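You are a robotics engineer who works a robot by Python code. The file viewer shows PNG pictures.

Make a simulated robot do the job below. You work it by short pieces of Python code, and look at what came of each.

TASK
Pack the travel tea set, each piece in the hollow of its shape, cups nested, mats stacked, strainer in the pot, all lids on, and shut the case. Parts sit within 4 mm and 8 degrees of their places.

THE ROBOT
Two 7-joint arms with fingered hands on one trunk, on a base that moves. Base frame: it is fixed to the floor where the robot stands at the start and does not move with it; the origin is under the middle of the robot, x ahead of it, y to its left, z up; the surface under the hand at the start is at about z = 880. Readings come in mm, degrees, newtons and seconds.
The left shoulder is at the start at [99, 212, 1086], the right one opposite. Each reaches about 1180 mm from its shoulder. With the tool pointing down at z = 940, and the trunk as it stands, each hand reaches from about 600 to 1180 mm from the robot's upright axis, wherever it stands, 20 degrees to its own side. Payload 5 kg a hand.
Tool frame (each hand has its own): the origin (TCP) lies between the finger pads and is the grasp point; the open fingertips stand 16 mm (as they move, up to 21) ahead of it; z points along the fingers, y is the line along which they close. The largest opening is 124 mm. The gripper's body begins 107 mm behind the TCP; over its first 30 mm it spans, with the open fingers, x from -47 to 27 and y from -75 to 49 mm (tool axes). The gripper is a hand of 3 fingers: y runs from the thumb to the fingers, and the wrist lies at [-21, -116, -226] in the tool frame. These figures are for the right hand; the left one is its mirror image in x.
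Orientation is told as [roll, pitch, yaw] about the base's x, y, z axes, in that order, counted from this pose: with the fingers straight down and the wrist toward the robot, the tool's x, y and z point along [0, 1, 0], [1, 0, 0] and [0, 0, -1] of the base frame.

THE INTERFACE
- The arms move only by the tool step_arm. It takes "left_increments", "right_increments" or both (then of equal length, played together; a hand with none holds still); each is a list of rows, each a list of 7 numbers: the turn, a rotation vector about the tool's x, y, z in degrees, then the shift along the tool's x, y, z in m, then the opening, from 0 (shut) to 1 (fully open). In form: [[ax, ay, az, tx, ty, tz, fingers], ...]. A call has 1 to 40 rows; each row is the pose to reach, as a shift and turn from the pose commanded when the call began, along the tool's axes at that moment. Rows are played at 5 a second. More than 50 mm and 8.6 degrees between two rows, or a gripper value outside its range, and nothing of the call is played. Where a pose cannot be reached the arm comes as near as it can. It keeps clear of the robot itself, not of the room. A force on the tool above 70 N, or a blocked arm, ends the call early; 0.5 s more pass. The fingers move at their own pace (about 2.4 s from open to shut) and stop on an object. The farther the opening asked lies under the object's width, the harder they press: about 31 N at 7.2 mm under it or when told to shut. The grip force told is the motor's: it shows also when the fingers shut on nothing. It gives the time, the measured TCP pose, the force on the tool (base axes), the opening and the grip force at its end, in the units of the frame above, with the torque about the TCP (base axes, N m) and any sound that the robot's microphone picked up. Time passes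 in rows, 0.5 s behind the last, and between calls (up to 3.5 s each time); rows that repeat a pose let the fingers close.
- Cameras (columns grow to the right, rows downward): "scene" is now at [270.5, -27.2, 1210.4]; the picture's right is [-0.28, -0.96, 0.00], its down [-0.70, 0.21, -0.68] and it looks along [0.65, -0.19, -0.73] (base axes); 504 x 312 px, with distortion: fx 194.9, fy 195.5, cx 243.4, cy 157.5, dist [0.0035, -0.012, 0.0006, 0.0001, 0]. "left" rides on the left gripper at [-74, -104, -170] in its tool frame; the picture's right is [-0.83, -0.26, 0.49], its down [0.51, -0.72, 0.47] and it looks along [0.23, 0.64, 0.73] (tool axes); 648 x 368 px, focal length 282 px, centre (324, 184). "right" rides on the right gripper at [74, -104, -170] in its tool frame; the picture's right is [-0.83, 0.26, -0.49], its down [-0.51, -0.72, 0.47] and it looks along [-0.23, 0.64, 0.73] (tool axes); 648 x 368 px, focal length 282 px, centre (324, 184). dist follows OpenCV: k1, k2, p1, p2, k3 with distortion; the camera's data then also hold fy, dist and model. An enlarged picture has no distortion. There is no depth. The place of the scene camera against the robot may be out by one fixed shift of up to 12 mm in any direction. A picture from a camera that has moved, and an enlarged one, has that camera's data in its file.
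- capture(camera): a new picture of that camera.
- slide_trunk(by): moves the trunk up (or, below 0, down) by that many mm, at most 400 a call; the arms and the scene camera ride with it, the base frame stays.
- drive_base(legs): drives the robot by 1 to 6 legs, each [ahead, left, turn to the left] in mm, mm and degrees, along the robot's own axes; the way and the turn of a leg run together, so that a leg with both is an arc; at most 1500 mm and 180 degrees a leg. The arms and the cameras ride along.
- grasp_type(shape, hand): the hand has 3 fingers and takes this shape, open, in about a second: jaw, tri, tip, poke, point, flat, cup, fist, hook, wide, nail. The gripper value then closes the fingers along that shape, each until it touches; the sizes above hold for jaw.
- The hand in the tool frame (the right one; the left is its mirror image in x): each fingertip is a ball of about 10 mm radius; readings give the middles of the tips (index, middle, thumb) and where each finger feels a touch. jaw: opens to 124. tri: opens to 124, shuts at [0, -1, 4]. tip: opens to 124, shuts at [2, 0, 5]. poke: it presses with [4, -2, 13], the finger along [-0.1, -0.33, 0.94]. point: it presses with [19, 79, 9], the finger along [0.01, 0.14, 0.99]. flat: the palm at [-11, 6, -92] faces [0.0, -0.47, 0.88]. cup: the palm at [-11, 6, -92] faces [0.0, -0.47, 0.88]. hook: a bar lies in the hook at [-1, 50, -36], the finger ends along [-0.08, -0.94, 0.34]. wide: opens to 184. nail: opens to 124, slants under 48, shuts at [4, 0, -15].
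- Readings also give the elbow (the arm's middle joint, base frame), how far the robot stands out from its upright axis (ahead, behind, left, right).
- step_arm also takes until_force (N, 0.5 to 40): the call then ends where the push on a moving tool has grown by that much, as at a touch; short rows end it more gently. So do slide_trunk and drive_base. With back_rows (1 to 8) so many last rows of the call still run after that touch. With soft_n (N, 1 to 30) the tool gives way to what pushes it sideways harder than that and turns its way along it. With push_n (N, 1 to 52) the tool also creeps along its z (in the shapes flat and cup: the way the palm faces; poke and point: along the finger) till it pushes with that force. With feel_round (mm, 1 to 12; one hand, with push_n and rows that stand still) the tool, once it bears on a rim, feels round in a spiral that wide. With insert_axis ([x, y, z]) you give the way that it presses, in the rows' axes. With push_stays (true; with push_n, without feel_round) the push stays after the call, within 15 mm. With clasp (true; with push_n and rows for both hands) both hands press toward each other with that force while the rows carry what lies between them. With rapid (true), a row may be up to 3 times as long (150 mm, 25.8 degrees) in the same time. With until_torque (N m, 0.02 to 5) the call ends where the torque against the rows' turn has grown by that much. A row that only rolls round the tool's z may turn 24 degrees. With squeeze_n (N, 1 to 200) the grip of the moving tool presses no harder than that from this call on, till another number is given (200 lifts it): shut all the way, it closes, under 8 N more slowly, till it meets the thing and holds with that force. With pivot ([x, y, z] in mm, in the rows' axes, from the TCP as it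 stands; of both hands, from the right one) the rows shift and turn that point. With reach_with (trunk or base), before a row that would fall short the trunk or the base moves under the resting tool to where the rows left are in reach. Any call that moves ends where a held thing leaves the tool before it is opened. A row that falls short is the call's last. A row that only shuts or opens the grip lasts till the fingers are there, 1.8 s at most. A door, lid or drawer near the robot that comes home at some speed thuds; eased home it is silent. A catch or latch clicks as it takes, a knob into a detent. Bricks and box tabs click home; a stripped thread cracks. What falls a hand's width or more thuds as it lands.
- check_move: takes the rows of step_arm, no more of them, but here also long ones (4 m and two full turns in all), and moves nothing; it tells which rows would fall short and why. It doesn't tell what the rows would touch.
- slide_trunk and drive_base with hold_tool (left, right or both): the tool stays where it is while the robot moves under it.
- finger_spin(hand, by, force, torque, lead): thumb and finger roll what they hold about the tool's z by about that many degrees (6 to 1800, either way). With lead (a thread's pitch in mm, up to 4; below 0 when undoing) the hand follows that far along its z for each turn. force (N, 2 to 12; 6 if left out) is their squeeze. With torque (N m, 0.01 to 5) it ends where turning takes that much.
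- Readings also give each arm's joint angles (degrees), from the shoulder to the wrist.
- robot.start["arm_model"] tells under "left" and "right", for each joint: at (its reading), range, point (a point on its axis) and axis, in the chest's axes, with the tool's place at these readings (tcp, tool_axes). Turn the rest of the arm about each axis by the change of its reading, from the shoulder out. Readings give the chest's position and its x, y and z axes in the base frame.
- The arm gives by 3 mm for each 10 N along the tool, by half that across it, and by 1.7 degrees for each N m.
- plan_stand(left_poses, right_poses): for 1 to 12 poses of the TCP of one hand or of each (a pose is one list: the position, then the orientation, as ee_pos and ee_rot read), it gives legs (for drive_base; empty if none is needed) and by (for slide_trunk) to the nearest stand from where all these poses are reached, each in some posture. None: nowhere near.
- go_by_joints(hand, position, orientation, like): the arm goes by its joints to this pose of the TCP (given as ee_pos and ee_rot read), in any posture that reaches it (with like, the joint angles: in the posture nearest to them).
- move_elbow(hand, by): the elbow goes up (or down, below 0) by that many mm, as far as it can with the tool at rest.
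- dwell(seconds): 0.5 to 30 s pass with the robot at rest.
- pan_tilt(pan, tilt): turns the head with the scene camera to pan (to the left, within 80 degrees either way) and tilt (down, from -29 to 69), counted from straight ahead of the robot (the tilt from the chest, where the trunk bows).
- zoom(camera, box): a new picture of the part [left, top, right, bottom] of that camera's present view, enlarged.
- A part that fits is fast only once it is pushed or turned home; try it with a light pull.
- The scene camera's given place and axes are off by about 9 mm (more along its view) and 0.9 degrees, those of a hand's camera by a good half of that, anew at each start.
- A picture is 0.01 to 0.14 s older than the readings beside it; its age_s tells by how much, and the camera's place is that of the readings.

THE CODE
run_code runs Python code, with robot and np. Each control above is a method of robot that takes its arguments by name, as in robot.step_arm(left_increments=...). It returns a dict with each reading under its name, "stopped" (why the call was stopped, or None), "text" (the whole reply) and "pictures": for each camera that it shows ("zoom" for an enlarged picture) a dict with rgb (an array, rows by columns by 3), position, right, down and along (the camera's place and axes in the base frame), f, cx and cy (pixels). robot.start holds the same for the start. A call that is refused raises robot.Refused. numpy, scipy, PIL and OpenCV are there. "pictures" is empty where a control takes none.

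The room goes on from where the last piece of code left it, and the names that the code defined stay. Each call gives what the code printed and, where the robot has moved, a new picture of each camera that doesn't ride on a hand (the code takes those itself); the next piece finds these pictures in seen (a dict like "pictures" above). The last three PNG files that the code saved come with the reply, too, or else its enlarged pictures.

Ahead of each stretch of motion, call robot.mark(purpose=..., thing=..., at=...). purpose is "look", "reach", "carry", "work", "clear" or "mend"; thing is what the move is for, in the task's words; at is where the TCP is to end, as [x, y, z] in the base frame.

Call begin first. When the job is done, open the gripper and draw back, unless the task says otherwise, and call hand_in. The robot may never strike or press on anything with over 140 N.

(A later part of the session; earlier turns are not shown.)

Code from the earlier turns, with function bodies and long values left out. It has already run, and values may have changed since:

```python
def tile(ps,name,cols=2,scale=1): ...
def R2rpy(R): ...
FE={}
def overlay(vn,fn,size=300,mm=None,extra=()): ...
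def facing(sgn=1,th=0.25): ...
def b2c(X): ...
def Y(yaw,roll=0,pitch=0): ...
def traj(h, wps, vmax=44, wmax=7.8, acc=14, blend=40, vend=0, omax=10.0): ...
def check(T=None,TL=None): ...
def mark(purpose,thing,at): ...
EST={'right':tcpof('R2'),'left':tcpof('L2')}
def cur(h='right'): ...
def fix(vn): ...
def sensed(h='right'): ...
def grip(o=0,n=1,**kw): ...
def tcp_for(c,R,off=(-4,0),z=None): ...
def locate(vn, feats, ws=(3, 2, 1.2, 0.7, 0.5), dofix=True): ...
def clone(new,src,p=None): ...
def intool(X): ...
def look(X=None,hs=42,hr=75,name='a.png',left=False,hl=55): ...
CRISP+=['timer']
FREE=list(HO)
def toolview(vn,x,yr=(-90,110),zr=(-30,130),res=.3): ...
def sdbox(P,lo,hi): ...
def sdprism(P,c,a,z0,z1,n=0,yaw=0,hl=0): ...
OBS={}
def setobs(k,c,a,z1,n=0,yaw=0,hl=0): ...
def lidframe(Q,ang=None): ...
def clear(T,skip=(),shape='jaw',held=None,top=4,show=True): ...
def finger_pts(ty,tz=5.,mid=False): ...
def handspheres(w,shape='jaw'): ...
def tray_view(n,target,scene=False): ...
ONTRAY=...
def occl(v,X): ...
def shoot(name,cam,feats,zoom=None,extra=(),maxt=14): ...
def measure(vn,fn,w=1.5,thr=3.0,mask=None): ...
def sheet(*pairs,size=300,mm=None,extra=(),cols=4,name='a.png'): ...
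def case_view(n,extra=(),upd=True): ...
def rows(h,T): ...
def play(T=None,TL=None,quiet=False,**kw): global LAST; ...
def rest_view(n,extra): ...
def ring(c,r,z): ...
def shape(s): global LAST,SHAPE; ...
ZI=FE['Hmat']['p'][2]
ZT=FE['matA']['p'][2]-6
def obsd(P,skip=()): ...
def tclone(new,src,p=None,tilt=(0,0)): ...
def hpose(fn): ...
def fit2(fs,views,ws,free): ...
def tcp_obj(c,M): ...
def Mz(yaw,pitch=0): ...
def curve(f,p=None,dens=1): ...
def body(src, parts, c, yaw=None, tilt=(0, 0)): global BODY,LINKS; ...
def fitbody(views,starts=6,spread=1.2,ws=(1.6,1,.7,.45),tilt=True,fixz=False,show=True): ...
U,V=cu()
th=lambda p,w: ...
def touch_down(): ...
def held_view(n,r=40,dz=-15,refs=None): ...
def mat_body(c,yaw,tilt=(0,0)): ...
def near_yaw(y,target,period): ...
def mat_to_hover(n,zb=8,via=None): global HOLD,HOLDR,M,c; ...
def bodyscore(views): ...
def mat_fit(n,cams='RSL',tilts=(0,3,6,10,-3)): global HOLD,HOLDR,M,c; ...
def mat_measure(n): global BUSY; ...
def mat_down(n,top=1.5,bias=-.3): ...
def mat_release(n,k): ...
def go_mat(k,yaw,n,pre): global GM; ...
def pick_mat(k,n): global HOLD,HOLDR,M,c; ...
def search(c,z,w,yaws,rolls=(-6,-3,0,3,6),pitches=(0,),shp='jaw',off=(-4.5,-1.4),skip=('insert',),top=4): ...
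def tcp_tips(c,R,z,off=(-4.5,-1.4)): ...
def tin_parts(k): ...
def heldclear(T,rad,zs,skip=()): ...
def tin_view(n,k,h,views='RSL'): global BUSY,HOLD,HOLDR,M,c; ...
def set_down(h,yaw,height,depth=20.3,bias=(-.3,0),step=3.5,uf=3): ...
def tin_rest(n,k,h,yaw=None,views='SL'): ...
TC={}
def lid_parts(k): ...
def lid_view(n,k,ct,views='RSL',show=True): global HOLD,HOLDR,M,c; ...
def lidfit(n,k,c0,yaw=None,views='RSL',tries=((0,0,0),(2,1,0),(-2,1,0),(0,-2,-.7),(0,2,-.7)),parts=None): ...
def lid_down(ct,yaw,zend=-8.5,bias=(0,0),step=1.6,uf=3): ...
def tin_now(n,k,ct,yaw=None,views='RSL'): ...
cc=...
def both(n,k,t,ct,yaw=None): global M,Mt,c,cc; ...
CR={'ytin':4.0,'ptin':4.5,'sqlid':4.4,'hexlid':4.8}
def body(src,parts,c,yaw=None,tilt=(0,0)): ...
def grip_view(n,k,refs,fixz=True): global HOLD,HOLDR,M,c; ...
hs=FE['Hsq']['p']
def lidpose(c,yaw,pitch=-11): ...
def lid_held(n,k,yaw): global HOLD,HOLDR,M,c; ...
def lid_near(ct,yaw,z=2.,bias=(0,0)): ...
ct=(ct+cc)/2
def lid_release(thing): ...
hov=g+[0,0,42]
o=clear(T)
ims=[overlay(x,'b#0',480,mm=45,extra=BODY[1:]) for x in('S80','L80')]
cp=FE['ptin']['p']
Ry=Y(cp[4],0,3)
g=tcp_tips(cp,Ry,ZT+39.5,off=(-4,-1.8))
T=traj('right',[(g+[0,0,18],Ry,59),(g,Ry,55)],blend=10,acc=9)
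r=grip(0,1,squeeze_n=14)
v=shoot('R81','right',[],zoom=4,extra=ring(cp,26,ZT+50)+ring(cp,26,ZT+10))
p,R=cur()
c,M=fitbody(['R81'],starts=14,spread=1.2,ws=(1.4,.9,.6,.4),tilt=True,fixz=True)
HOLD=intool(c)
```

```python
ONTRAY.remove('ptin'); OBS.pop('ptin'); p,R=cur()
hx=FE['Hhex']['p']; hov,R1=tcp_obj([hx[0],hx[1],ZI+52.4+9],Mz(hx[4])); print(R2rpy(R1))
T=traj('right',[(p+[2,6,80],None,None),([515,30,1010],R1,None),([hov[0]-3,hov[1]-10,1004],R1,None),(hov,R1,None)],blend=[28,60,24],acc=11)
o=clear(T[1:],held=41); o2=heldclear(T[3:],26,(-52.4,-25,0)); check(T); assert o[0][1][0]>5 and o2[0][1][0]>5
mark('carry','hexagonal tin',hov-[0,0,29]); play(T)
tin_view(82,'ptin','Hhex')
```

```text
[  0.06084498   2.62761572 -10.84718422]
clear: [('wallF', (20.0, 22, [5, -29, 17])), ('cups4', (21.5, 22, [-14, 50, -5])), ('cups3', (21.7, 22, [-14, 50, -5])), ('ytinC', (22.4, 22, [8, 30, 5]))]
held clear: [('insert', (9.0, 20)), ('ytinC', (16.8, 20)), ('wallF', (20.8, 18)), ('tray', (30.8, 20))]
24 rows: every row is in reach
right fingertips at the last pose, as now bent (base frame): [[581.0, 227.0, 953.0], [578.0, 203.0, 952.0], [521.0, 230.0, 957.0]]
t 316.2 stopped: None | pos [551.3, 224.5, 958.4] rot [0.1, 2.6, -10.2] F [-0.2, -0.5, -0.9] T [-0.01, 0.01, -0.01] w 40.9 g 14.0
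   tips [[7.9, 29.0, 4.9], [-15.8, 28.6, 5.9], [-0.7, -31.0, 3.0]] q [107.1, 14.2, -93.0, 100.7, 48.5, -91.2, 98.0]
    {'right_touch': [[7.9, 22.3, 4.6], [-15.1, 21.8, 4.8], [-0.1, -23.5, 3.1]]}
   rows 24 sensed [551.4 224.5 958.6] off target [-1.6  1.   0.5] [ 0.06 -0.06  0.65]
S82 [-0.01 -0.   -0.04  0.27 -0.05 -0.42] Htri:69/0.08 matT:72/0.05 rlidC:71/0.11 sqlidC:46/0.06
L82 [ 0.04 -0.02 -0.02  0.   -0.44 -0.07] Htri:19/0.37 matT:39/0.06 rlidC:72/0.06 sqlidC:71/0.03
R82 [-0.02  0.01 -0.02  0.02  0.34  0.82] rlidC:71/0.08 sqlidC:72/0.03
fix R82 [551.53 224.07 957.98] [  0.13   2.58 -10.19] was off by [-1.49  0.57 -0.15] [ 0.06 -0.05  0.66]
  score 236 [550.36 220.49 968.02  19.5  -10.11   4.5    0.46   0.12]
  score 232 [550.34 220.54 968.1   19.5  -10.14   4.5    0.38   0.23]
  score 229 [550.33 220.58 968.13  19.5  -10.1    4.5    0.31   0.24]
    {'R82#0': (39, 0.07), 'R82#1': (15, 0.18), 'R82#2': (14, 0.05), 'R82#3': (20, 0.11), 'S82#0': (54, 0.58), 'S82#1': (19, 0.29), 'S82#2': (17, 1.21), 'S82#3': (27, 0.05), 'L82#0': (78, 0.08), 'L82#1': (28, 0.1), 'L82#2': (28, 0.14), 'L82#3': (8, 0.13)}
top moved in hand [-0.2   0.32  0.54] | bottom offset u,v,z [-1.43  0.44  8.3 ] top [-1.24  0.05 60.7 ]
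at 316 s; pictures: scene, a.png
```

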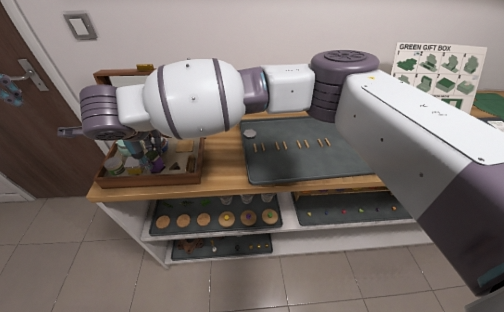

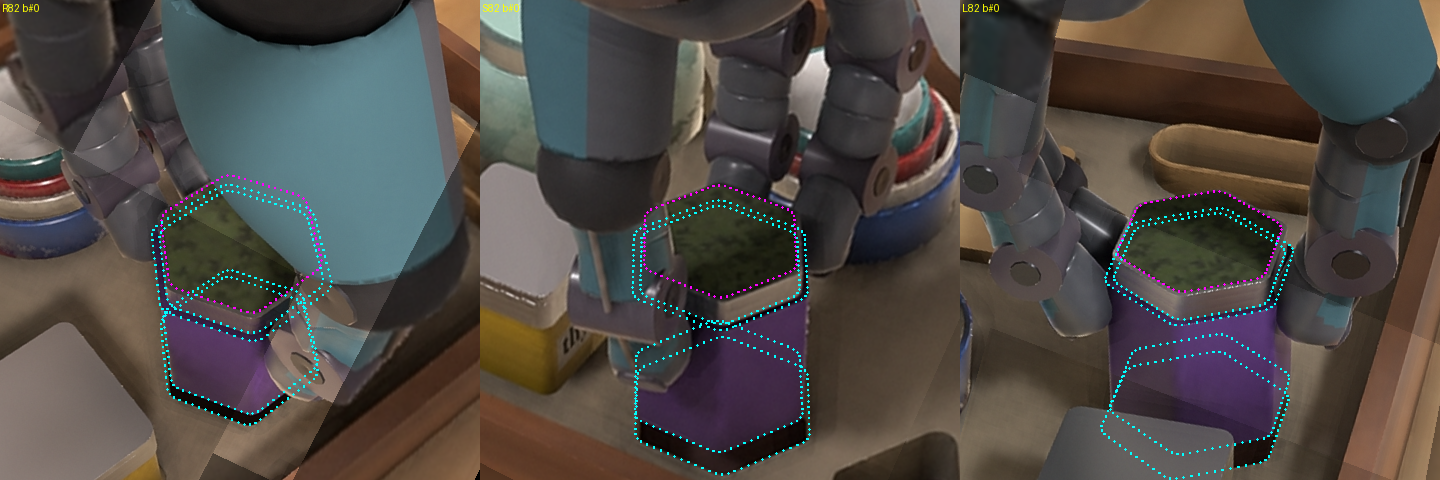

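```python
HOLD=intool(c); HOLDR=cur()[1].T@M
r=set_down('Hhex',hx[4],52.4,bias=(-.1,.2))
look(hx[:3]+[0,0,15],hs=45,hr=75,left=True)
```

```text
t 318.5 stopped: None | pos [553.2, 224.5, 930.3] rot [-0.3, 2.5, -11.1] F [-0.5, 0.6, -1.8] T [0.02, 0.0, 0.01] w 40.5 g 13.7
   tips [[9.4, 29.3, 4.3], [-15.4, 29.1, 4.6], [-0.7, -31.0, 3.0]] q [105.4, 13.5, -94.6, 99.4, 46.9, -90.6, 99.2]
    {'right_touch': [[8.3, 22.0, 4.3], [-14.9, 21.8, 4.7], [-0.3, -23.5, 2.1]]}
   rows 9 sensed [553.2 223.3 929.5] off target [ 0.4 -0.6  0.2] [-0.01  0.14 -0.17]
bottom over the floor -0.6
at 319 s; pictures: scene, a.png
```

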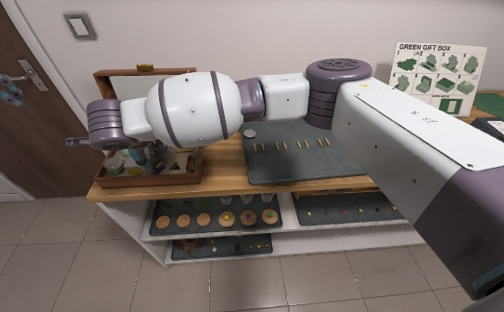

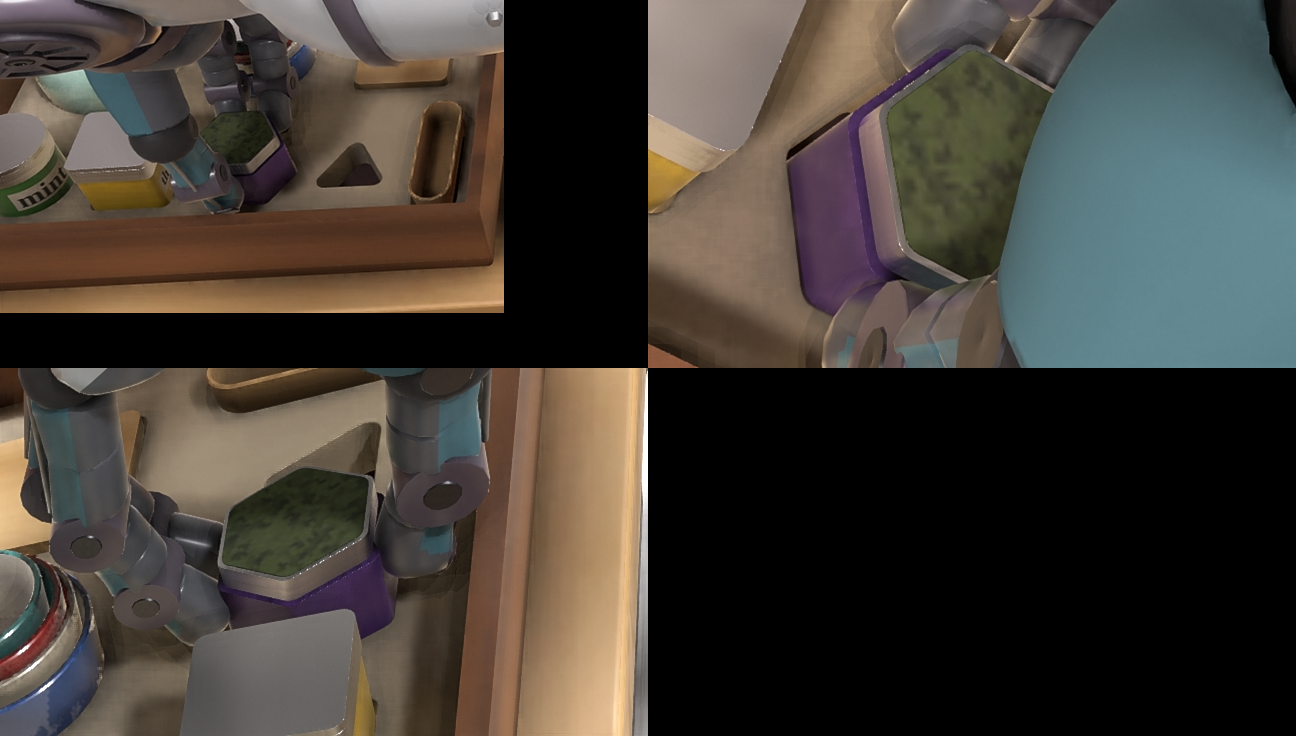

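```python
setobs('ptinC',hx,22.5,940,6,hx[4]); FREE.remove('Hhex'); BUSY=[]
p,R=cur(); mark('clear','hexagonal tin',p+[0,0,45])
play([(p,R,47),(p+[0,0,.5],R,47.5),(p+[0,0,4],R,48),(p+[0,0,12],R,49),(p+[0,0,26],R,51),(p+[0,0,45],R,54)],quiet=True)
cl=FE['hexlid']['p']; Rl=Y(cl[4],0,-1); g=tcp_for(cl,Rl,(-3.8,-1.),z=ZT+16.5); GM=(g,Rl)
p,R=cur(); T=traj('right',[(p+[-2,-10,26],None,None),([556,50,1003],Y(-8,0,1),56),([g[0]-8,g[1]+10,970],Rl,56),(g+[0,0,19],Rl,56)],blend=[18,55,30])
o=clear(T); check(T); assert o[0][1][0]>8; mark('reach','hexagonal lid',g); play(T)
fs=tray_view(83,'hexlid'); print(fs); locate('R83',[f for f in fs if f in CRISP])
rest_view(83,ring(hx,25,940)+ring(hx,25,920))
body('ptin',tin_parts('ptin')[:3],[hx[0],hx[1],939.7],hx[4]); TC['ptin']=fitbody(['S83','L83'],starts=8,spread=.6,ws=(1.,.7,.45),tilt=False); print('tin top',(b2c(TC['ptin'][0])-b2c(hx[:3])).round(2))
ty=FE['b#0']['p'][4]
tile([overlay('R83','hexlid',480,mm=60)]+[overlay(x,'b#0',480,mm=45,extra=BODY[1:]) for x in('S83','L83')],'a.png',3)
```

```text
clear: [('hexlid', (12.6, 13, [5, -38, 17])), ('tray', (16.1, 13, [-5, -38, 17])), ('ptinC', (26.7, 0, [-12, 33, 14])), ('ytinC', (34.8, 0, [12, 36, 15]))]
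14 rows: every row is in reach
right fingertips at the last pose, as now bent (base frame): [[693.0, -117.0, 917.0], [693.0, -141.0, 917.0], [619.0, -122.0, 918.0]]
t 324.1 stopped: None | pos [656.1, -124.8, 920.6] rot [0.1, -0.8, -3.5] F [-0.8, -0.1, 0.3] T [0.01, 0.03, 0.0] w 56.0 g 0.1
   tips [[9.5, 37.9, 4.6], [-14.5, 38.0, 4.5], [-0.8, -38.8, 2.8]] q [104.3, 48.7, -93.7, 102.0, 46.2, -63.3, 69.2]
   rows 14 sensed [ 655.9 -124.7  920.7] off target [-1.4 -0.8 -0.3] [ 0.09  0.22 -0.34]
['hexlid']
R83 [ 0.05  0.02 -0.    0.46 -1.06  0.31] hexlid:52/0.03
fix R83 [ 657.02 -124.66  921.43] [ 0.06 -0.82 -3.56] was off by [-0.27 -0.75  0.36] [ 0.07  0.18 -0.35]
S83 [-0.01 -0.01 -0.04  0.31 -0.2  -0.48] Htri:69/0.07 matT:72/0.07 rlidC:71/0.15 sqlidC:71/0.10
L83 [ 0.04 -0.01 -0.01 -0.17 -0.52 -0.24] Htri:65/0.05 matT:72/0.03 rlidC:72/0.05 sqlidC:72/0.03
  score 135 [550.8  220.27 939.56  19.5  -10.33   4.5   -0.    -0.  ]
  score 135 [550.82 220.29 939.59  19.5  -10.4    4.5   -0.    -0.  ]
  score 134 [550.8  220.24 939.53  19.5  -10.31   4.5   -0.    -0.  ]
    {'S83#0': (77, 0.98), 'S83#1': (27, 0.14), 'S83#2': (17, 0.07), 'L83#0': (68, 0.2), 'L83#1': (35, 0.07), 'L83#2': (30, 0.11)}
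tin top [-0.76 -0.08 32.24]
at 324 s; pictures: scene, a.png
```

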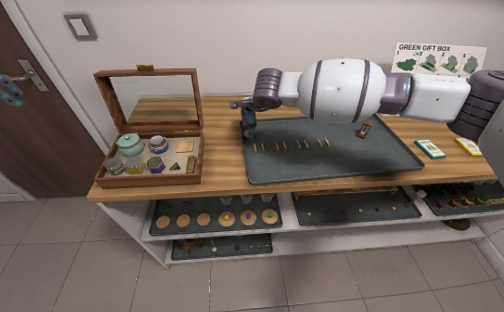

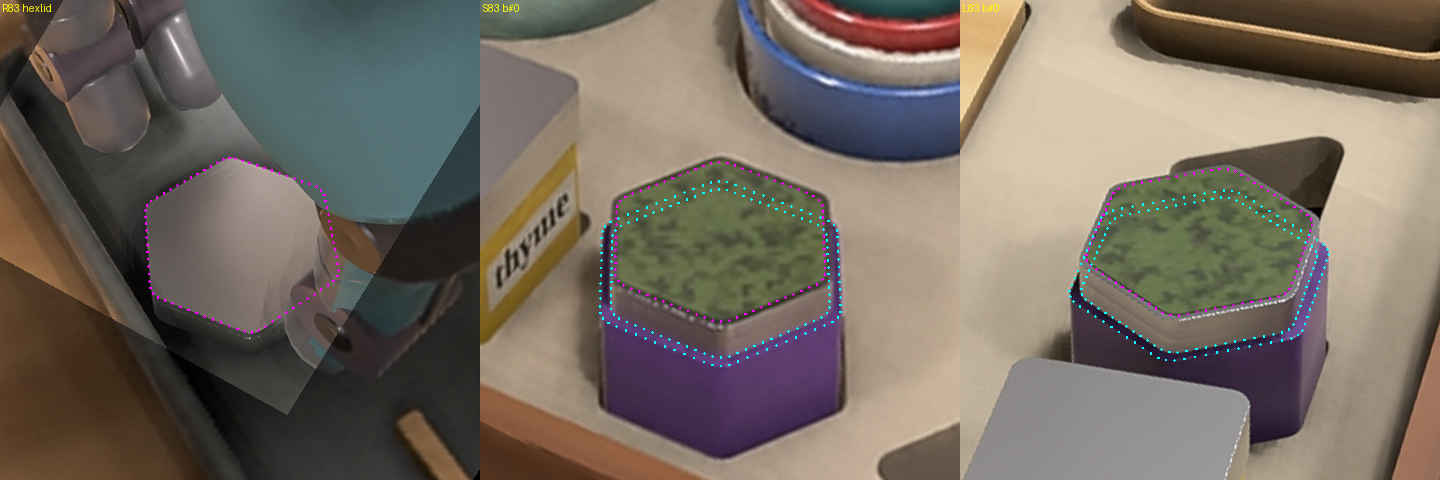

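```python
g,R=GM; r=touch_down(); assert r['stopped'] and abs(cur()[0][2]-ZT-16.5)<2.5
r=grip(0,2,squeeze_n=9); assert r['right_gripper_width']>32
p,R=cur(); mark('carry','hexagonal lid',[hx[0],hx[1],950]); r=play([(p+[0,0,z],R,0) for z in(2,6,12,19)])
ONTRAY.remove('hexlid'); OBS.pop('hexlid')
v=shoot('R84','right',[],zoom=4,extra=ring(cur()[0],28,cur()[0][2]-10)); fix('R84'); p,R=cur()
c,M=lidfit(84,'hexlid',p+R@[-3.8,-1.5,5.5],cl[4],views='R',tries=((0,0,0),(0,5,-1),(0,-5,-1))); HOLD=intool(c); HOLDR=R.T@M; print('HOLD',HOLD.round(2))
sheet(('R84','b#0'),size=600,mm=45,cols=1,extra=BODY[1:])
```

```text
t 325.9 stopped: stopped in row 6 (right hand): the force on the tool changed by as much as was asked; the commanded pose now lies on the row's line, as far along as the tool got | pos [657.7, -124.6, 902.3] rot [0.0, -0.6, -3.0] F [0.0, 0.1, 0.6] T [0.02, 0.05, 0.0] w 56.0 g 0.0
   tips [[9.5, 37.9, 4.6], [-14.5, 38.0, 4.5], [-0.8, -38.8, 2.8]] q [103.3, 48.3, -94.7, 101.0, 45.1, -61.7, 69.5]
    {'right_touch': [None, None, [4.5, -43.5, 15.9]], 'stopped in row 6 (right hand)': "the force on the tool changed by as much as was asked; the commanded pose now lies on the row's line, as far along as the tool got"}
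   rows 6 sensed [ 657.7 -123.8  902.3] off target [0.4 0.1 3.2] [0.12 0.31 0.18]
t 327.4 stopped: None | pos [657.5, -124.5, 902.5] rot [0.0, -0.8, -2.9] F [0.5, -0.4, 1.0] T [-0.01, 0.07, 0.01] w 41.2 g 8.8
   tips [[7.6, 29.4, 5.5], [-15.0, 29.2, 5.1], [0.4, -32.8, 2.7]] q [103.3, 48.3, -94.7, 101.1, 45.0, -61.6, 69.6]
    {'left_mean force': [0.07, -0.05, -0.08], 'right_mean force': [-0.21, 0.05, 0.75], 'right_touch': [[8.1, 22.4, 5.2], [-15.3, 22.1, 4.5], [0.5, -24.6, 5.0]]}
   rows 2 sensed [ 657.6 -123.7  902.4] off target [-0.2  0.1  0.2] [-0.   -0.13  0.04]
t 328.7 stopped: None | pos [656.7, -123.4, 923.1] rot [0.0, -0.9, -2.9] F [0.1, -1.0, -0.4] T [-0.01, 0.03, 0.0] w 41.1 g 8.7
   tips [[7.6, 29.4, 5.5], [-15.0, 29.2, 5.1], [-1.1, -33.2, 3.2]] q [104.2, 48.7, -93.7, 101.9, 46.3, -63.0, 68.7]
    {'right_touch': [[7.6, 20.6, 4.9], [-14.3, 20.8, 4.4], [-0.4, -25.5, 4.1]]}
   rows 4 sensed [ 658.  -124.   921.8] off target [ 0.3 -0.2  0.5] [-0.05 -0.16 -0.01]
fix R84 [ 658.68 -124.27  921.08] [ 0.09 -0.81 -3.11] was off by [ 0.96 -0.49 -0.18] [-0.02 -0.13 -0.08]
41 [ 657.48 -128.86  915.1    23.1    -3.93    4.8    -0.76    0.03] {'R0': 27, 'R1': 13}
39 [ 659.31 -129.63  911.38   23.1    -3.83    4.8    -7.01   -2.78] {'R0': 26, 'R1': 12}
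38 [ 659.76 -129.91  910.45   23.1    -3.41    4.8    -6.43   -3.89] {'R0': 25, 'R1': 12}
HOLD [-4.66 -1.03  5.96]
at 329 s; pictures: scene, a.png
```

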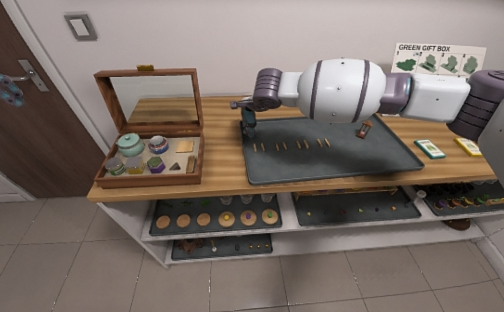

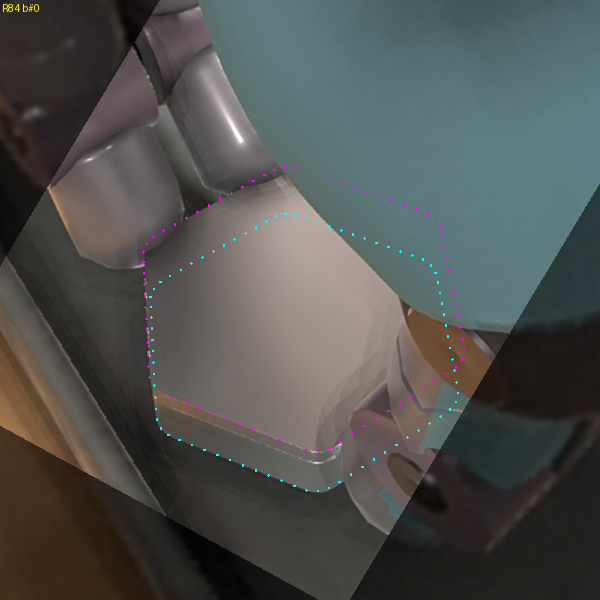

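```python
ct,Mt=TC['ptin']; p,R=cur(); HOLD=np.array([-4.1,-1.7,4.8]); HOLDR=R.T@Mz(-3.9); hov,R1=tcp_obj(ct+[0,0,12+8],Mz(ty)); print(R2rpy(R1).round(1))
T=traj('right',[(p+[-14,8,52],None,None),([552,40,1000],R1,None),([hov[0]-2,hov[1]-10,996],R1,None),(hov,R1,None)],blend=[30,50,20],acc=9)
o=clear(T[2:],held=41); heldclear(T[3:],27,(-12,0)); check(T)
mark('carry','hexagonal lid',hov-[0,0,16]); play(T)
clone('tinT','ptin',[*ct,20.5,ty,4.5]); both(85,'hexlid','ptin',ct,ty)
```

```text
[ 0.1 -0.8 -9.5]
clear: [('ptinC', (7.3, 13, [-5, -29, 17])), ('wallF', (23.5, 13, [5, -29, 17])), ('ytinC', (23.8, 13, [12, 29, 15])), ('cups4', (26.3, 13, [-14, 50, -5]))]
held clear: [('ptinC', (7.8, 12)), ('ytinC', (16.3, 12)), ('wallF', (26.3, 12)), ('insert', (40.2, 12))]
16 rows: every row is in reach
right fingertips at the last pose, as now bent (base frame): [[582.0, 228.0, 961.0], [578.0, 205.0, 961.0], [519.0, 230.0, 962.0]]
t 332.3 stopped: None | pos [553.0, 224.4, 966.9] rot [0.2, -1.0, -9.5] F [-0.9, -0.3, 0.1] T [-0.01, 0.05, 0.03] w 41.1 g 8.9
   tips [[7.6, 29.4, 5.5], [-15.0, 29.2, 5.1], [-1.1, -33.2, 3.2]] q [106.8, 14.2, -93.3, 102.3, 44.9, -92.2, 98.6]
    {'right_touch': [[8.0, 22.4, 4.6], [-15.1, 21.0, 5.2], [-0.7, -25.4, 5.4]]}
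   rows 16 sensed [552.3 224.8 966.5] off target [-0.8  0.8  2.1] [ 0.06 -0.21  0.07]
S85 [ 0.   -0.01 -0.04  0.3  -0.03 -0.45] Htri:69/0.10 matT:65/0.09 rlidC:71/0.12 sqlidC:45/0.03
L85 [ 0.05 -0.09 -0.03 -1.31 -0.61  0.5 ] Htri:9/0.36 matT:37/0.04 rlidC:72/0.06 sqlidC:72/0.03
R85 [ 0.    0.01 -0.    0.3  -0.14 -0.06] rlidC:72/0.07 sqlidC:72/0.05
fix R85 [552.11 224.86 966.56] [ 0.15 -1.03 -9.44] was off by [-0.98  0.82  2.16] [ 0.03 -0.22  0.09]
  score 168 [549.94 220.89 961.69  23.1   -9.65   4.8   -0.19  -0.52]
  score 167 [549.94 220.89 961.69  23.1   -9.67   4.8   -0.19  -0.52]
  score 167 [549.94 220.89 961.69  23.1   -9.66   4.8   -0.2   -0.54]
    {'R85#0': (35, 0.08), 'R85#1': (14, 0.02), 'S85#0': (49, 0.11), 'S85#1': (18, 0.06), 'L85#0': (60, 0.09), 'L85#1': (27, 0.04)}
moved in hand [-0.19  0.13  0.02] | mouth against the tin top u,v,z [-0.85  0.42 10.13] top [-0.97  0.44 22.13]
  score 105 [550.87 220.3  939.56  22.5  -10.25   4.5    0.     0.  ]
  score 105 [550.87 220.32 939.56  22.5  -10.22   4.5    0.     0.  ]
  score 105 [550.87 220.32 939.56  22.5  -10.22   4.5    0.     0.  ]
    {'R85#0': (17, 0.04), 'R85#1': (16, 0.24), 'S85#0': (22, 0.25), 'S85#1': (27, 0.06), 'L85#0': (36, 0.15), 'L85#1': (27, 0.05)}
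tin [550.87 220.3  939.56] MOUTH against tin [-0.91  0.38 10.13]
at 332 s; pictures: scene, a.png
```

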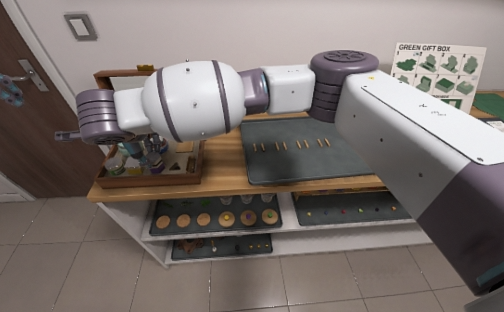

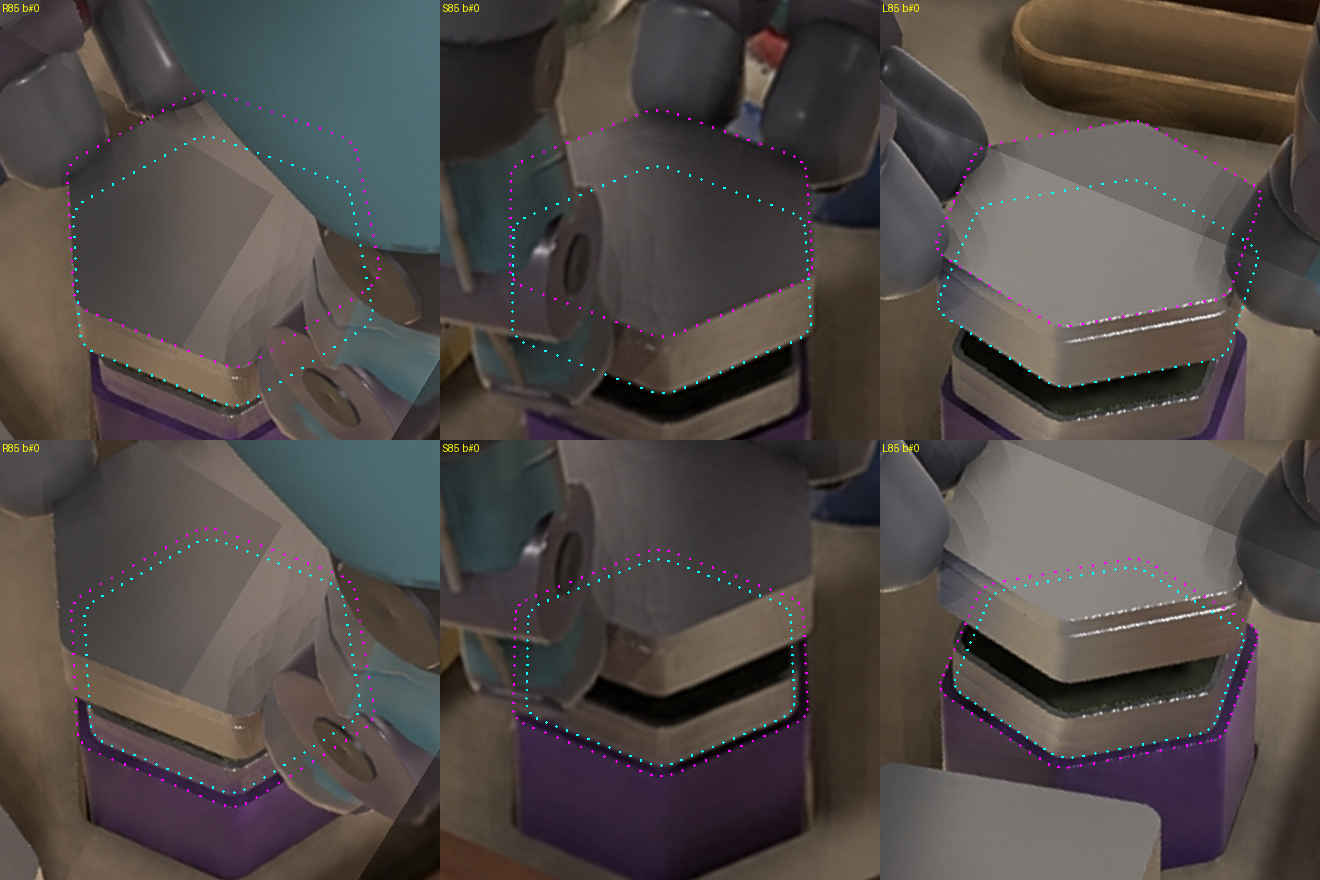

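```python
ct=(ct+cc)/2; ty=-10.3; HOLD=intool(c); HOLDR=cur()[1].T@M
lid_near(ct,ty,bias=(-.2,.2)); both(86,'hexlid','ptin',ct,ty)
```

```text
t 333.3 stopped: None | pos [554.2, 224.0, 957.5] rot [0.2, -0.5, -10.4] F [-0.8, -0.5, 0.3] T [0.0, -0.01, -0.03] w 41.1 g 8.8
   tips [[7.6, 29.4, 5.5], [-15.0, 29.2, 5.1], [-1.1, -33.2, 3.2]] q [106.0, 13.9, -93.3, 101.5, 44.7, -92.3, 99.2]
    {'right_touch': [[8.6, 21.2, 4.8], [-15.3, 21.6, 5.3], [-1.1, -25.0, 4.8]]}
   rows 3 sensed [554.  224.1 958. ] off target [ 1.1 -0.3 -0.4] [-0.06  0.   -0.25]
S86 [ 0.   -0.   -0.04  0.34 -0.04 -0.5 ] Htri:69/0.06 matT:43/0.07 rlidC:72/0.09 sqlidC:45/0.04
L86 [ 0.05 -0.08 -0.03 -1.3  -0.61  0.54] Htri:6/0.21 matT:42/0.03 rlidC:72/0.06 sqlidC:72/0.03
R86 [-0.04 -0.02  0.01 -0.81  0.59  0.22] rlidC:72/0.07 sqlidC:72/0.04
fix R86 [553.41 224.61 957.29] [  0.22  -0.44 -10.33] was off by [ 0.48  0.16 -1.13] [-0.03  0.05 -0.23]
  score 164 [550.99 220.75 952.33  23.1  -10.73   4.8    0.22   0.13]
  score 164 [550.99 220.75 952.33  23.1  -10.74   4.8    0.22   0.14]
  score 164 [550.99 220.76 952.33  23.1  -10.73   4.8    0.22   0.14]
    {'R86#0': (35, 0.04), 'R86#1': (15, 0.05), 'S86#0': (45, 0.06), 'S86#1': (18, 0.06), 'L86#0': (58, 0.07), 'L86#1': (27, 0.08)}
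moved in hand [ 0.04 -0.16  0.11] | mouth against the tin top u,v,z [0.03 0.53 0.76] top [ 0.06  0.49 12.76]
  score 100 [550.85 220.24 939.56  22.5  -10.29   4.5    0.     0.  ]
  score 100 [550.86 220.24 939.56  22.5  -10.25   4.5    0.     0.  ]
  score 100 [550.85 220.24 939.56  22.5  -10.31   4.5    0.     0.  ]
    {'R86#0': (17, 0.07), 'R86#1': (15, 0.12), 'S86#0': (17, 1.4), 'S86#1': (21, 0.05), 'L86#0': (35, 0.12), 'L86#1': (27, 0.09)}
tin [550.85 220.24 939.56] MOUTH against tin [0.   0.57 0.76]
at 333 s; pictures: scene, a.png
```

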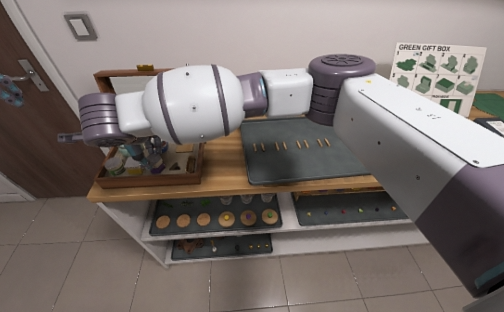

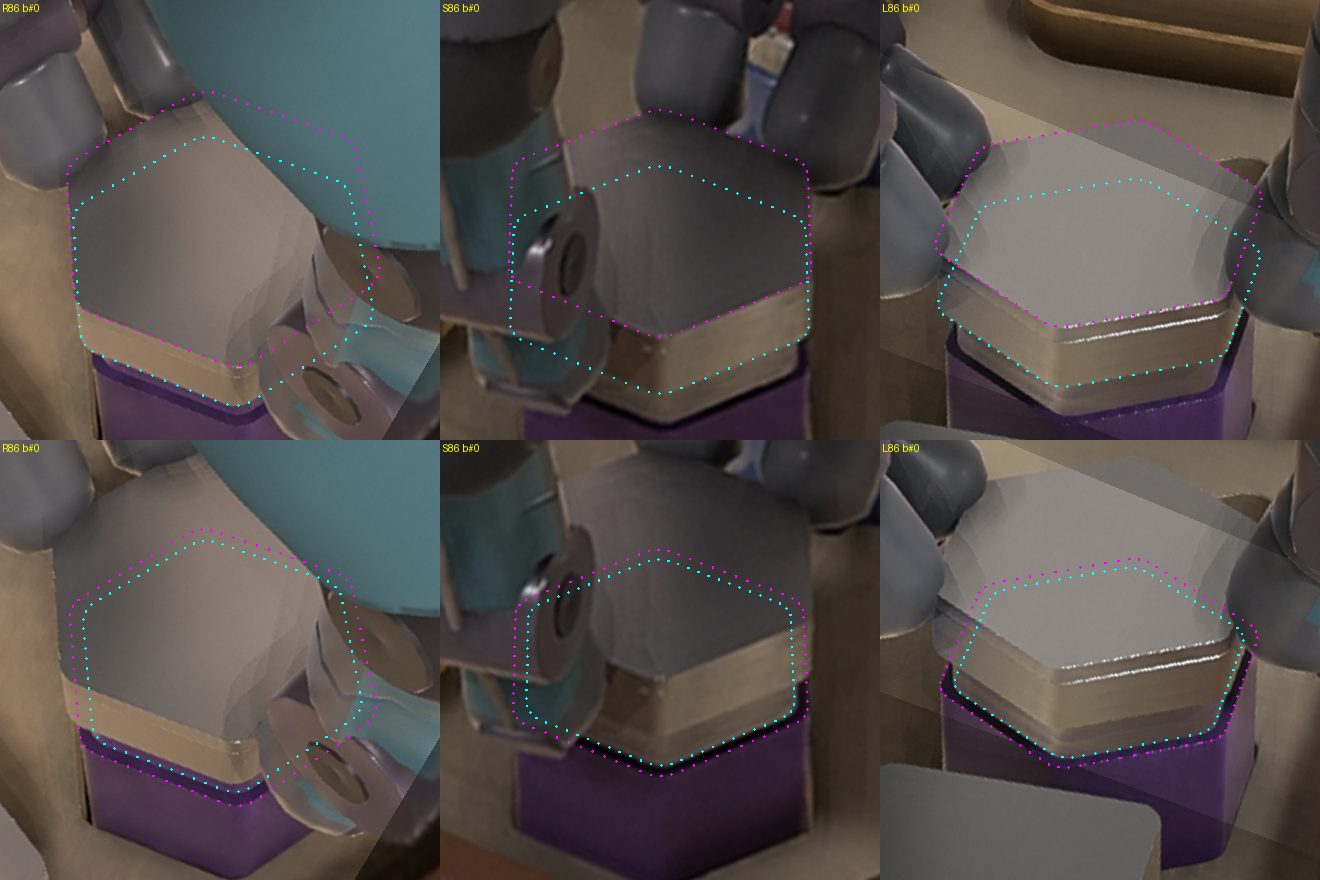

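```python
p,R=cur(); HOLD=intool(c); HOLDR=R.T@M
d=-0.45*V; R1=Mz(.3)@R; mark('work','hexagonal lid',p+d-[0,0,8.5])
T=[(p+d-[0,0,z],R1,0) for z in(0,.2,.7,1.5,2.6,4,5.5,7,8.2)]; r=play(T,until_force=2.2)
lid_view(87,'hexlid',ct)
```

```text
t 335.5 stopped: None | pos [552.2, 223.0, 950.6] rot [0.2, -0.6, -9.9] F [0.5, 0.5, -0.2] T [0.01, 0.04, 0.01] w 40.8 g 8.6
   tips [[8.9, 29.4, 4.1], [-15.0, 29.2, 5.1], [-0.7, -32.6, 3.7]] q [105.5, 14.1, -93.6, 101.7, 44.0, -91.8, 99.0]
    {'right_touch': [[7.9, 21.8, 4.9], [-14.1, 21.6, 5.3], [-0.2, -24.9, 5.3]]}
   rows 9 sensed [552.6 223.4 950.7] off target [-0.7 -0.8  1.6] [-0.04 -0.07  0.15]
S87 [-0.   -0.   -0.04  0.34 -0.11 -0.51] Htri:69/0.07 matT:52/0.10 rlidC:72/0.11 sqlidC:43/0.06
L87 [ 0.05 -0.08 -0.04 -1.37 -0.57  0.54] Htri:22/0.19 matT:40/0.04 rlidC:72/0.05 sqlidC:72/0.03
R87 [-0.03 -0.03  0.02 -0.82  0.51 -0.19] rlidC:72/0.07 sqlidC:72/0.05
fix R87 [552.13 224.27 950.13] [ 0.21 -0.45 -9.89] was off by [-1.2   0.1   1.04] [-0.   -0.    0.14]
  score 166 [549.7  221.   945.36  23.1  -10.76   4.8    0.15  -1.12]
  score 166 [549.7  221.   945.36  23.1  -10.78   4.8    0.17  -1.09]
  score 166 [549.7  221.   945.36  23.1  -10.78   4.8    0.17  -1.1 ]
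    {'R87#0': (35, 0.05), 'R87#1': (14, 0.03), 'S87#0': (49, 0.1), 'S87#1': (18, 0.1), 'L87#0': (58, 0.06), 'L87#1': (27, 0.06)}
moved in hand [ 0.59 -0.13 -0.18] | mouth against the tin top u,v,z [-1.03  0.56 -6.2 ] top [-1.25  0.48  5.79]
at 336 s; pictures: scene, a.png
```

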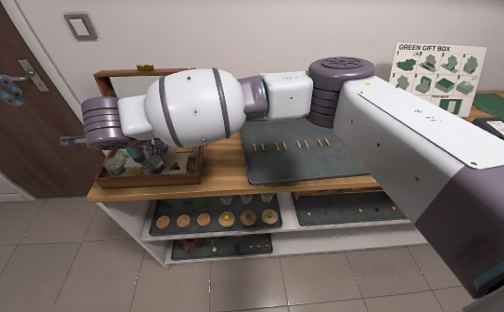

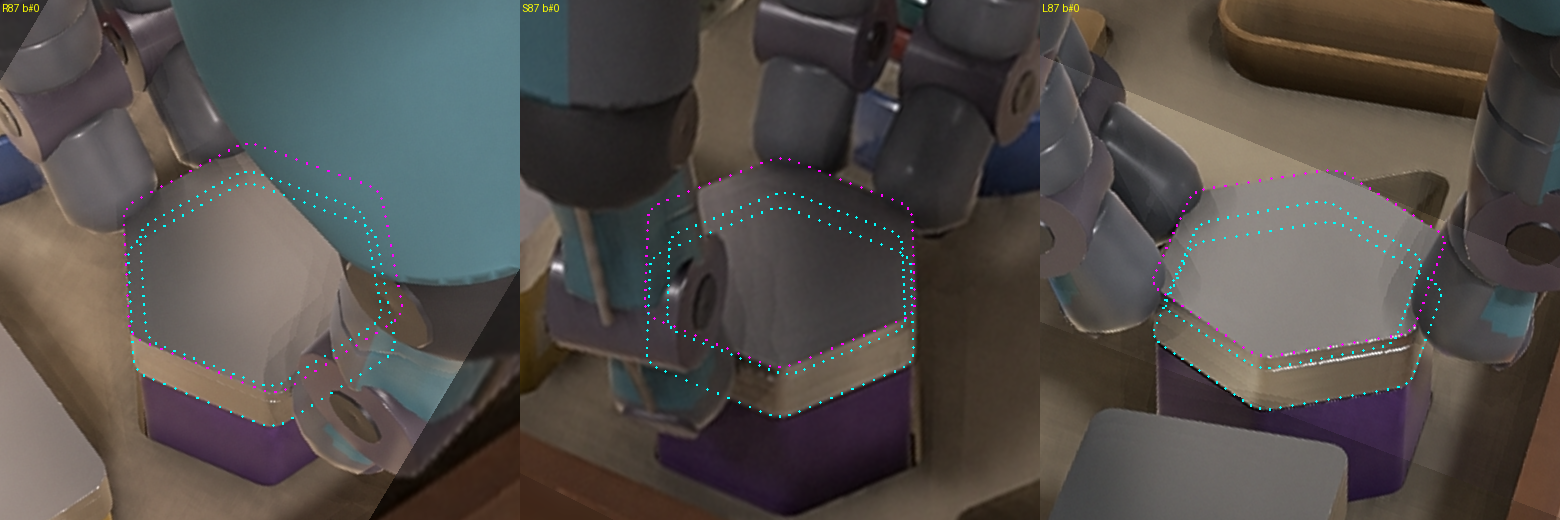

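```python
p,R=cur(); d=.8*U-.3*V; mark('work','hexagonal lid',p+d-[0,0,2])
r=play([(p+d,R,0)]*7,push_n=18,squeeze_n=22); print(r.get('heard'))
lid_view(88,'hexlid',ct)
```

```text
t 337.1 stopped: None | pos [553.2, 224.8, 945.1] rot [0.4, -0.7, -9.8] F [-0.3, -0.2, 15.8] T [-0.03, 0.03, 0.06] w 39.9 g 21.9
   tips [[9.1, 28.2, 4.3], [-16.0, 28.1, 4.7], [0.6, -32.2, 3.5]] q [104.9, 13.9, -93.7, 101.2, 43.2, -91.3, 98.9]
    {'left_mean force': [0.03, 0.06, 0.09], 'right_mean force': [-0.34, 0.07, 13.36], 'right_touch': [[7.3, 21.2, 5.4], [-16.5, 20.3, 4.4], [-0.4, -24.2, 4.1]], 'heard': 'snap'}
   rows 7 sensed [554.  224.4 944.7] off target [ 1.1  0.6 -5.4] [ 0.09 -0.39  0.09]
snap
S88 [ 0.   -0.   -0.03  0.36 -0.05 -0.5 ] Htri:69/0.10 matT:37/0.06 rlidC:55/0.09 sqlidC:41/0.04
L88 [-0.   -0.04 -0.06 -0.1   0.21 -0.03] Htri:28/0.16 matT:41/0.05 rlidC:72/0.06 sqlidC:72/0.03
R88 [-0.02 -0.04  0.01 -0.73  0.26 -1.09] rlidC:72/0.07 sqlidC:72/0.07
fix R88 [553.37 225.26 944.75] [ 0.39 -0.84 -9.8 ] was off by [-0.6   0.82  0.01] [ 0.01 -0.03  0.  ]
  score 59 [551.46 220.55 940.61  23.1  -11.41   4.8   -0.82  -1.63]
  score 58 [551.57 220.56 940.3   23.1  -11.36   4.8   -0.51  -0.77]
  score 58 [551.55 220.55 940.71  23.1  -11.44   4.8   -0.92  -2.3 ]
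    {'R88#0': (26, 0.12), 'S88#0': (29, 0.11), 'L88#0': (32, 0.13), 'L88#1': (6, 0.42)}
moved in hand [-0.75  0.58 -0.85] | mouth against the tin top u,v,z [  0.93   0.27 -10.95] top [0.56 0.38 1.05]
at 337 s; pictures: scene, a.png
```

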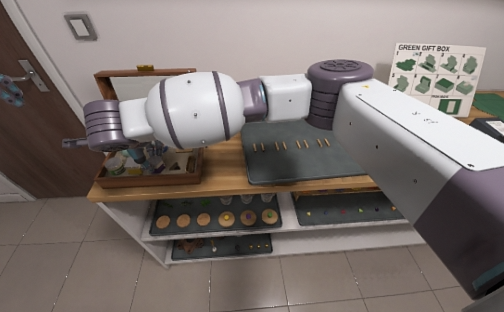

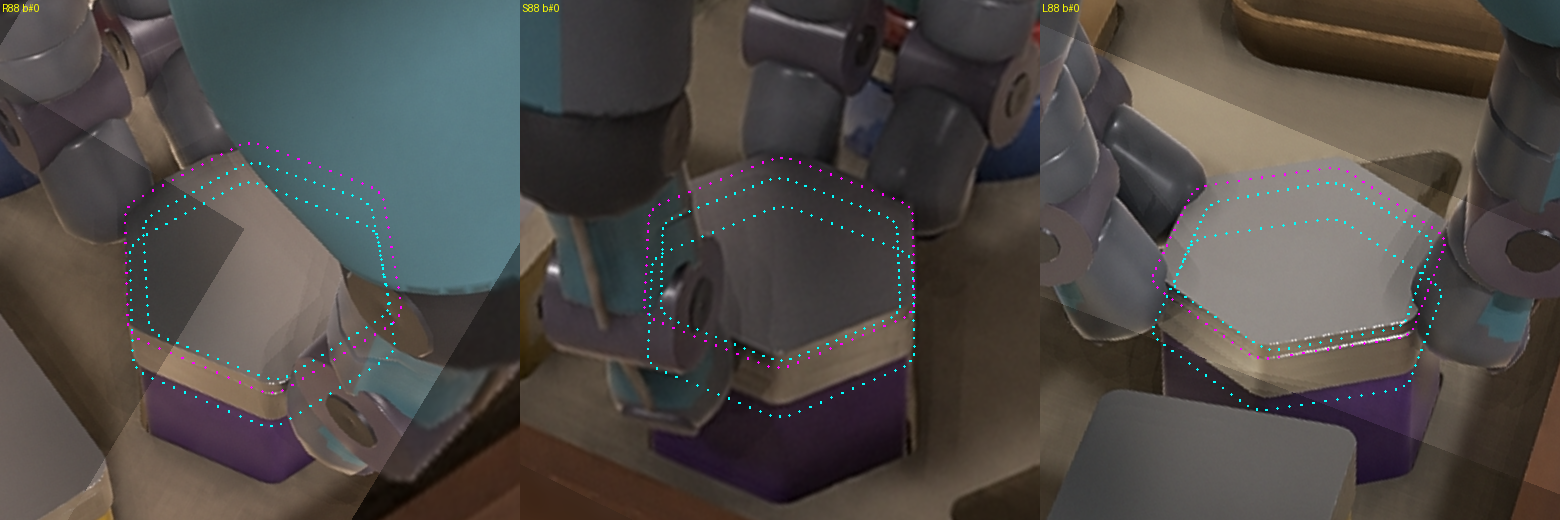

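```python
lid_release('hexagonal lid'); setobs('ptinC',hx,23.1,943.8,6,hx[4]); p,R=cur()
cm=FE['timer']['p']; Ry=Y(cm[4]-60,0,-1); TOFF=(-3.5,-1.5); g=tcp_tips(cm,Ry,ZT+64,off=TOFF); hov=g+[0,0,30]; GM=(g,Ry)
T=traj('right',[(p+[-4,-10,24],None,None),([535,40,1012],Y(-16,0,-1),None),([hov[0],hov[1]+45,1014],Ry,46),(hov,Ry,46)],blend=[20,60,28])
o=clear(T); check(T); assert o[0][1][0]>8
mark('reach','sand timer',g); play(T)
rest_view(89,ring(hx,25,944)+ring(hx,25,925))
body('hexlid',lid_parts('hexlid'),[550.9,220.4,943.8],-10.5); c,M=fitbody(['S89','L89'],starts=6,spread=.6,ws=(1.2,.8,.5)); print('lid top u,v,z',(b2c(c)-b2c(hx[:3])).round(2))
clone('hexlidC','hexlid',[*c,23.1,FE['b#0']['p'][4],4.8]); ims=[overlay(x,'b#0',440,mm=45,extra=BODY[1:]) for x in('S89','L89')]
v=shoot('R89','right',[],zoom=5,extra=ring(cm,20,ZT+66)+ring(cm,20,ZT+33)+ring(cm,20,ZT)); fix('R89')
CR['timer']=5.4
def timer_parts(): return [(12.1,0,None),(12.1,-8,facing(1,.25)),(12.1,-60,facing(1,.25)),(12.1,-68,facing(1,.25))]
body('timer',timer_parts(),cm[:3],cm[4]); c,M=fitbody(['R89'],starts=10,spread=1.,ws=(1.4,.9,.6,.4),tilt=False)
tile([overlay('R89','b#0',640,mm=55,extra=BODY[1:])]+ims,'a.png',3)
```

```text
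[552.7 223.8 977.6] None None
clear: [('timer', (16.5, 21, [4, 32, 15])), ('ptinC', (28.1, 0, [-5, -39, 17])), ('wallF', (38.4, 0, [-5, -39, 17])), ('ytinC', (38.4, 0, [12, 38, 15]))]
22 rows: every row is in reach
right fingertips at the last pose, as now bent (base frame): [[574.0, -587.0, 980.0], [554.0, -603.0, 980.0], [518.0, -532.0, 980.0]]
t 344.2 stopped: None | pos [543.0, -563.0, 985.1] rot [0.1, -1.0, -51.0] F [0.0, 0.2, 0.2] T [0.01, 0.03, 0.02] w 47.2 g 0.1
   tips [[7.6, 31.8, 5.1], [-15.3, 33.1, 3.4], [0.9, -33.9, 3.9]] q [105.3, 80.8, -89.1, 100.9, 49.7, -73.0, 79.5]
   rows 22 sensed [ 542.9 -563.4  983.6] off target [-0.8  0.3  0.5] [ 0.06 -0.09  0.05]
S89 [-0.01 -0.   -0.04  0.28 -0.19 -0.49] Htri:69/0.06 matT:72/0.07 rlidC:71/0.14 sqlidC:71/0.08
L89 [-0.02 -0.1  -0.1  -0.76 -0.82  0.34] Htri:25/0.02 matT:72/0.03 rlidC:72/0.07 sqlidC:72/0.04
  score 168 [551.13 219.97 943.78  23.1  -11.76   4.8    0.05  -0.27]
  score 168 [551.13 219.96 943.77  23.1  -11.77   4.8    0.08  -0.29]
  score 168 [551.13 219.96 943.77  23.1  -11.77   4.8    0.07  -0.28]
    {'S89#0': (76, 0.08), 'S89#1': (27, 0.2), 'L89#0': (78, 0.08), 'L89#1': (27, 0.04)}
lid top u,v,z [-0.38 -0.3  36.46]
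fix R89 [ 542.79 -563.64  982.72] [  0.12  -1.02 -50.95] was off by [-0.88  0.09 -0.38] [ 0.06 -0.1   0.07]
  score 98 [ 539.72 -566.13  951.33   12.1     8.94    5.4    -0.     -0.  ]
  score 98 [ 539.72 -566.13  951.34   12.1     8.94    5.4    -0.     -0.  ]
  score 98 [ 539.72 -566.13  951.33   12.1     8.94    5.4    -0.     -0.  ]
    {'R89#0': (54, 0.02), 'R89#2': (24, 0.05), 'R89#3': (24, 0.06), 'R89#1': (10, 0.19)}
at 344 s; pictures: scene, a.png
```

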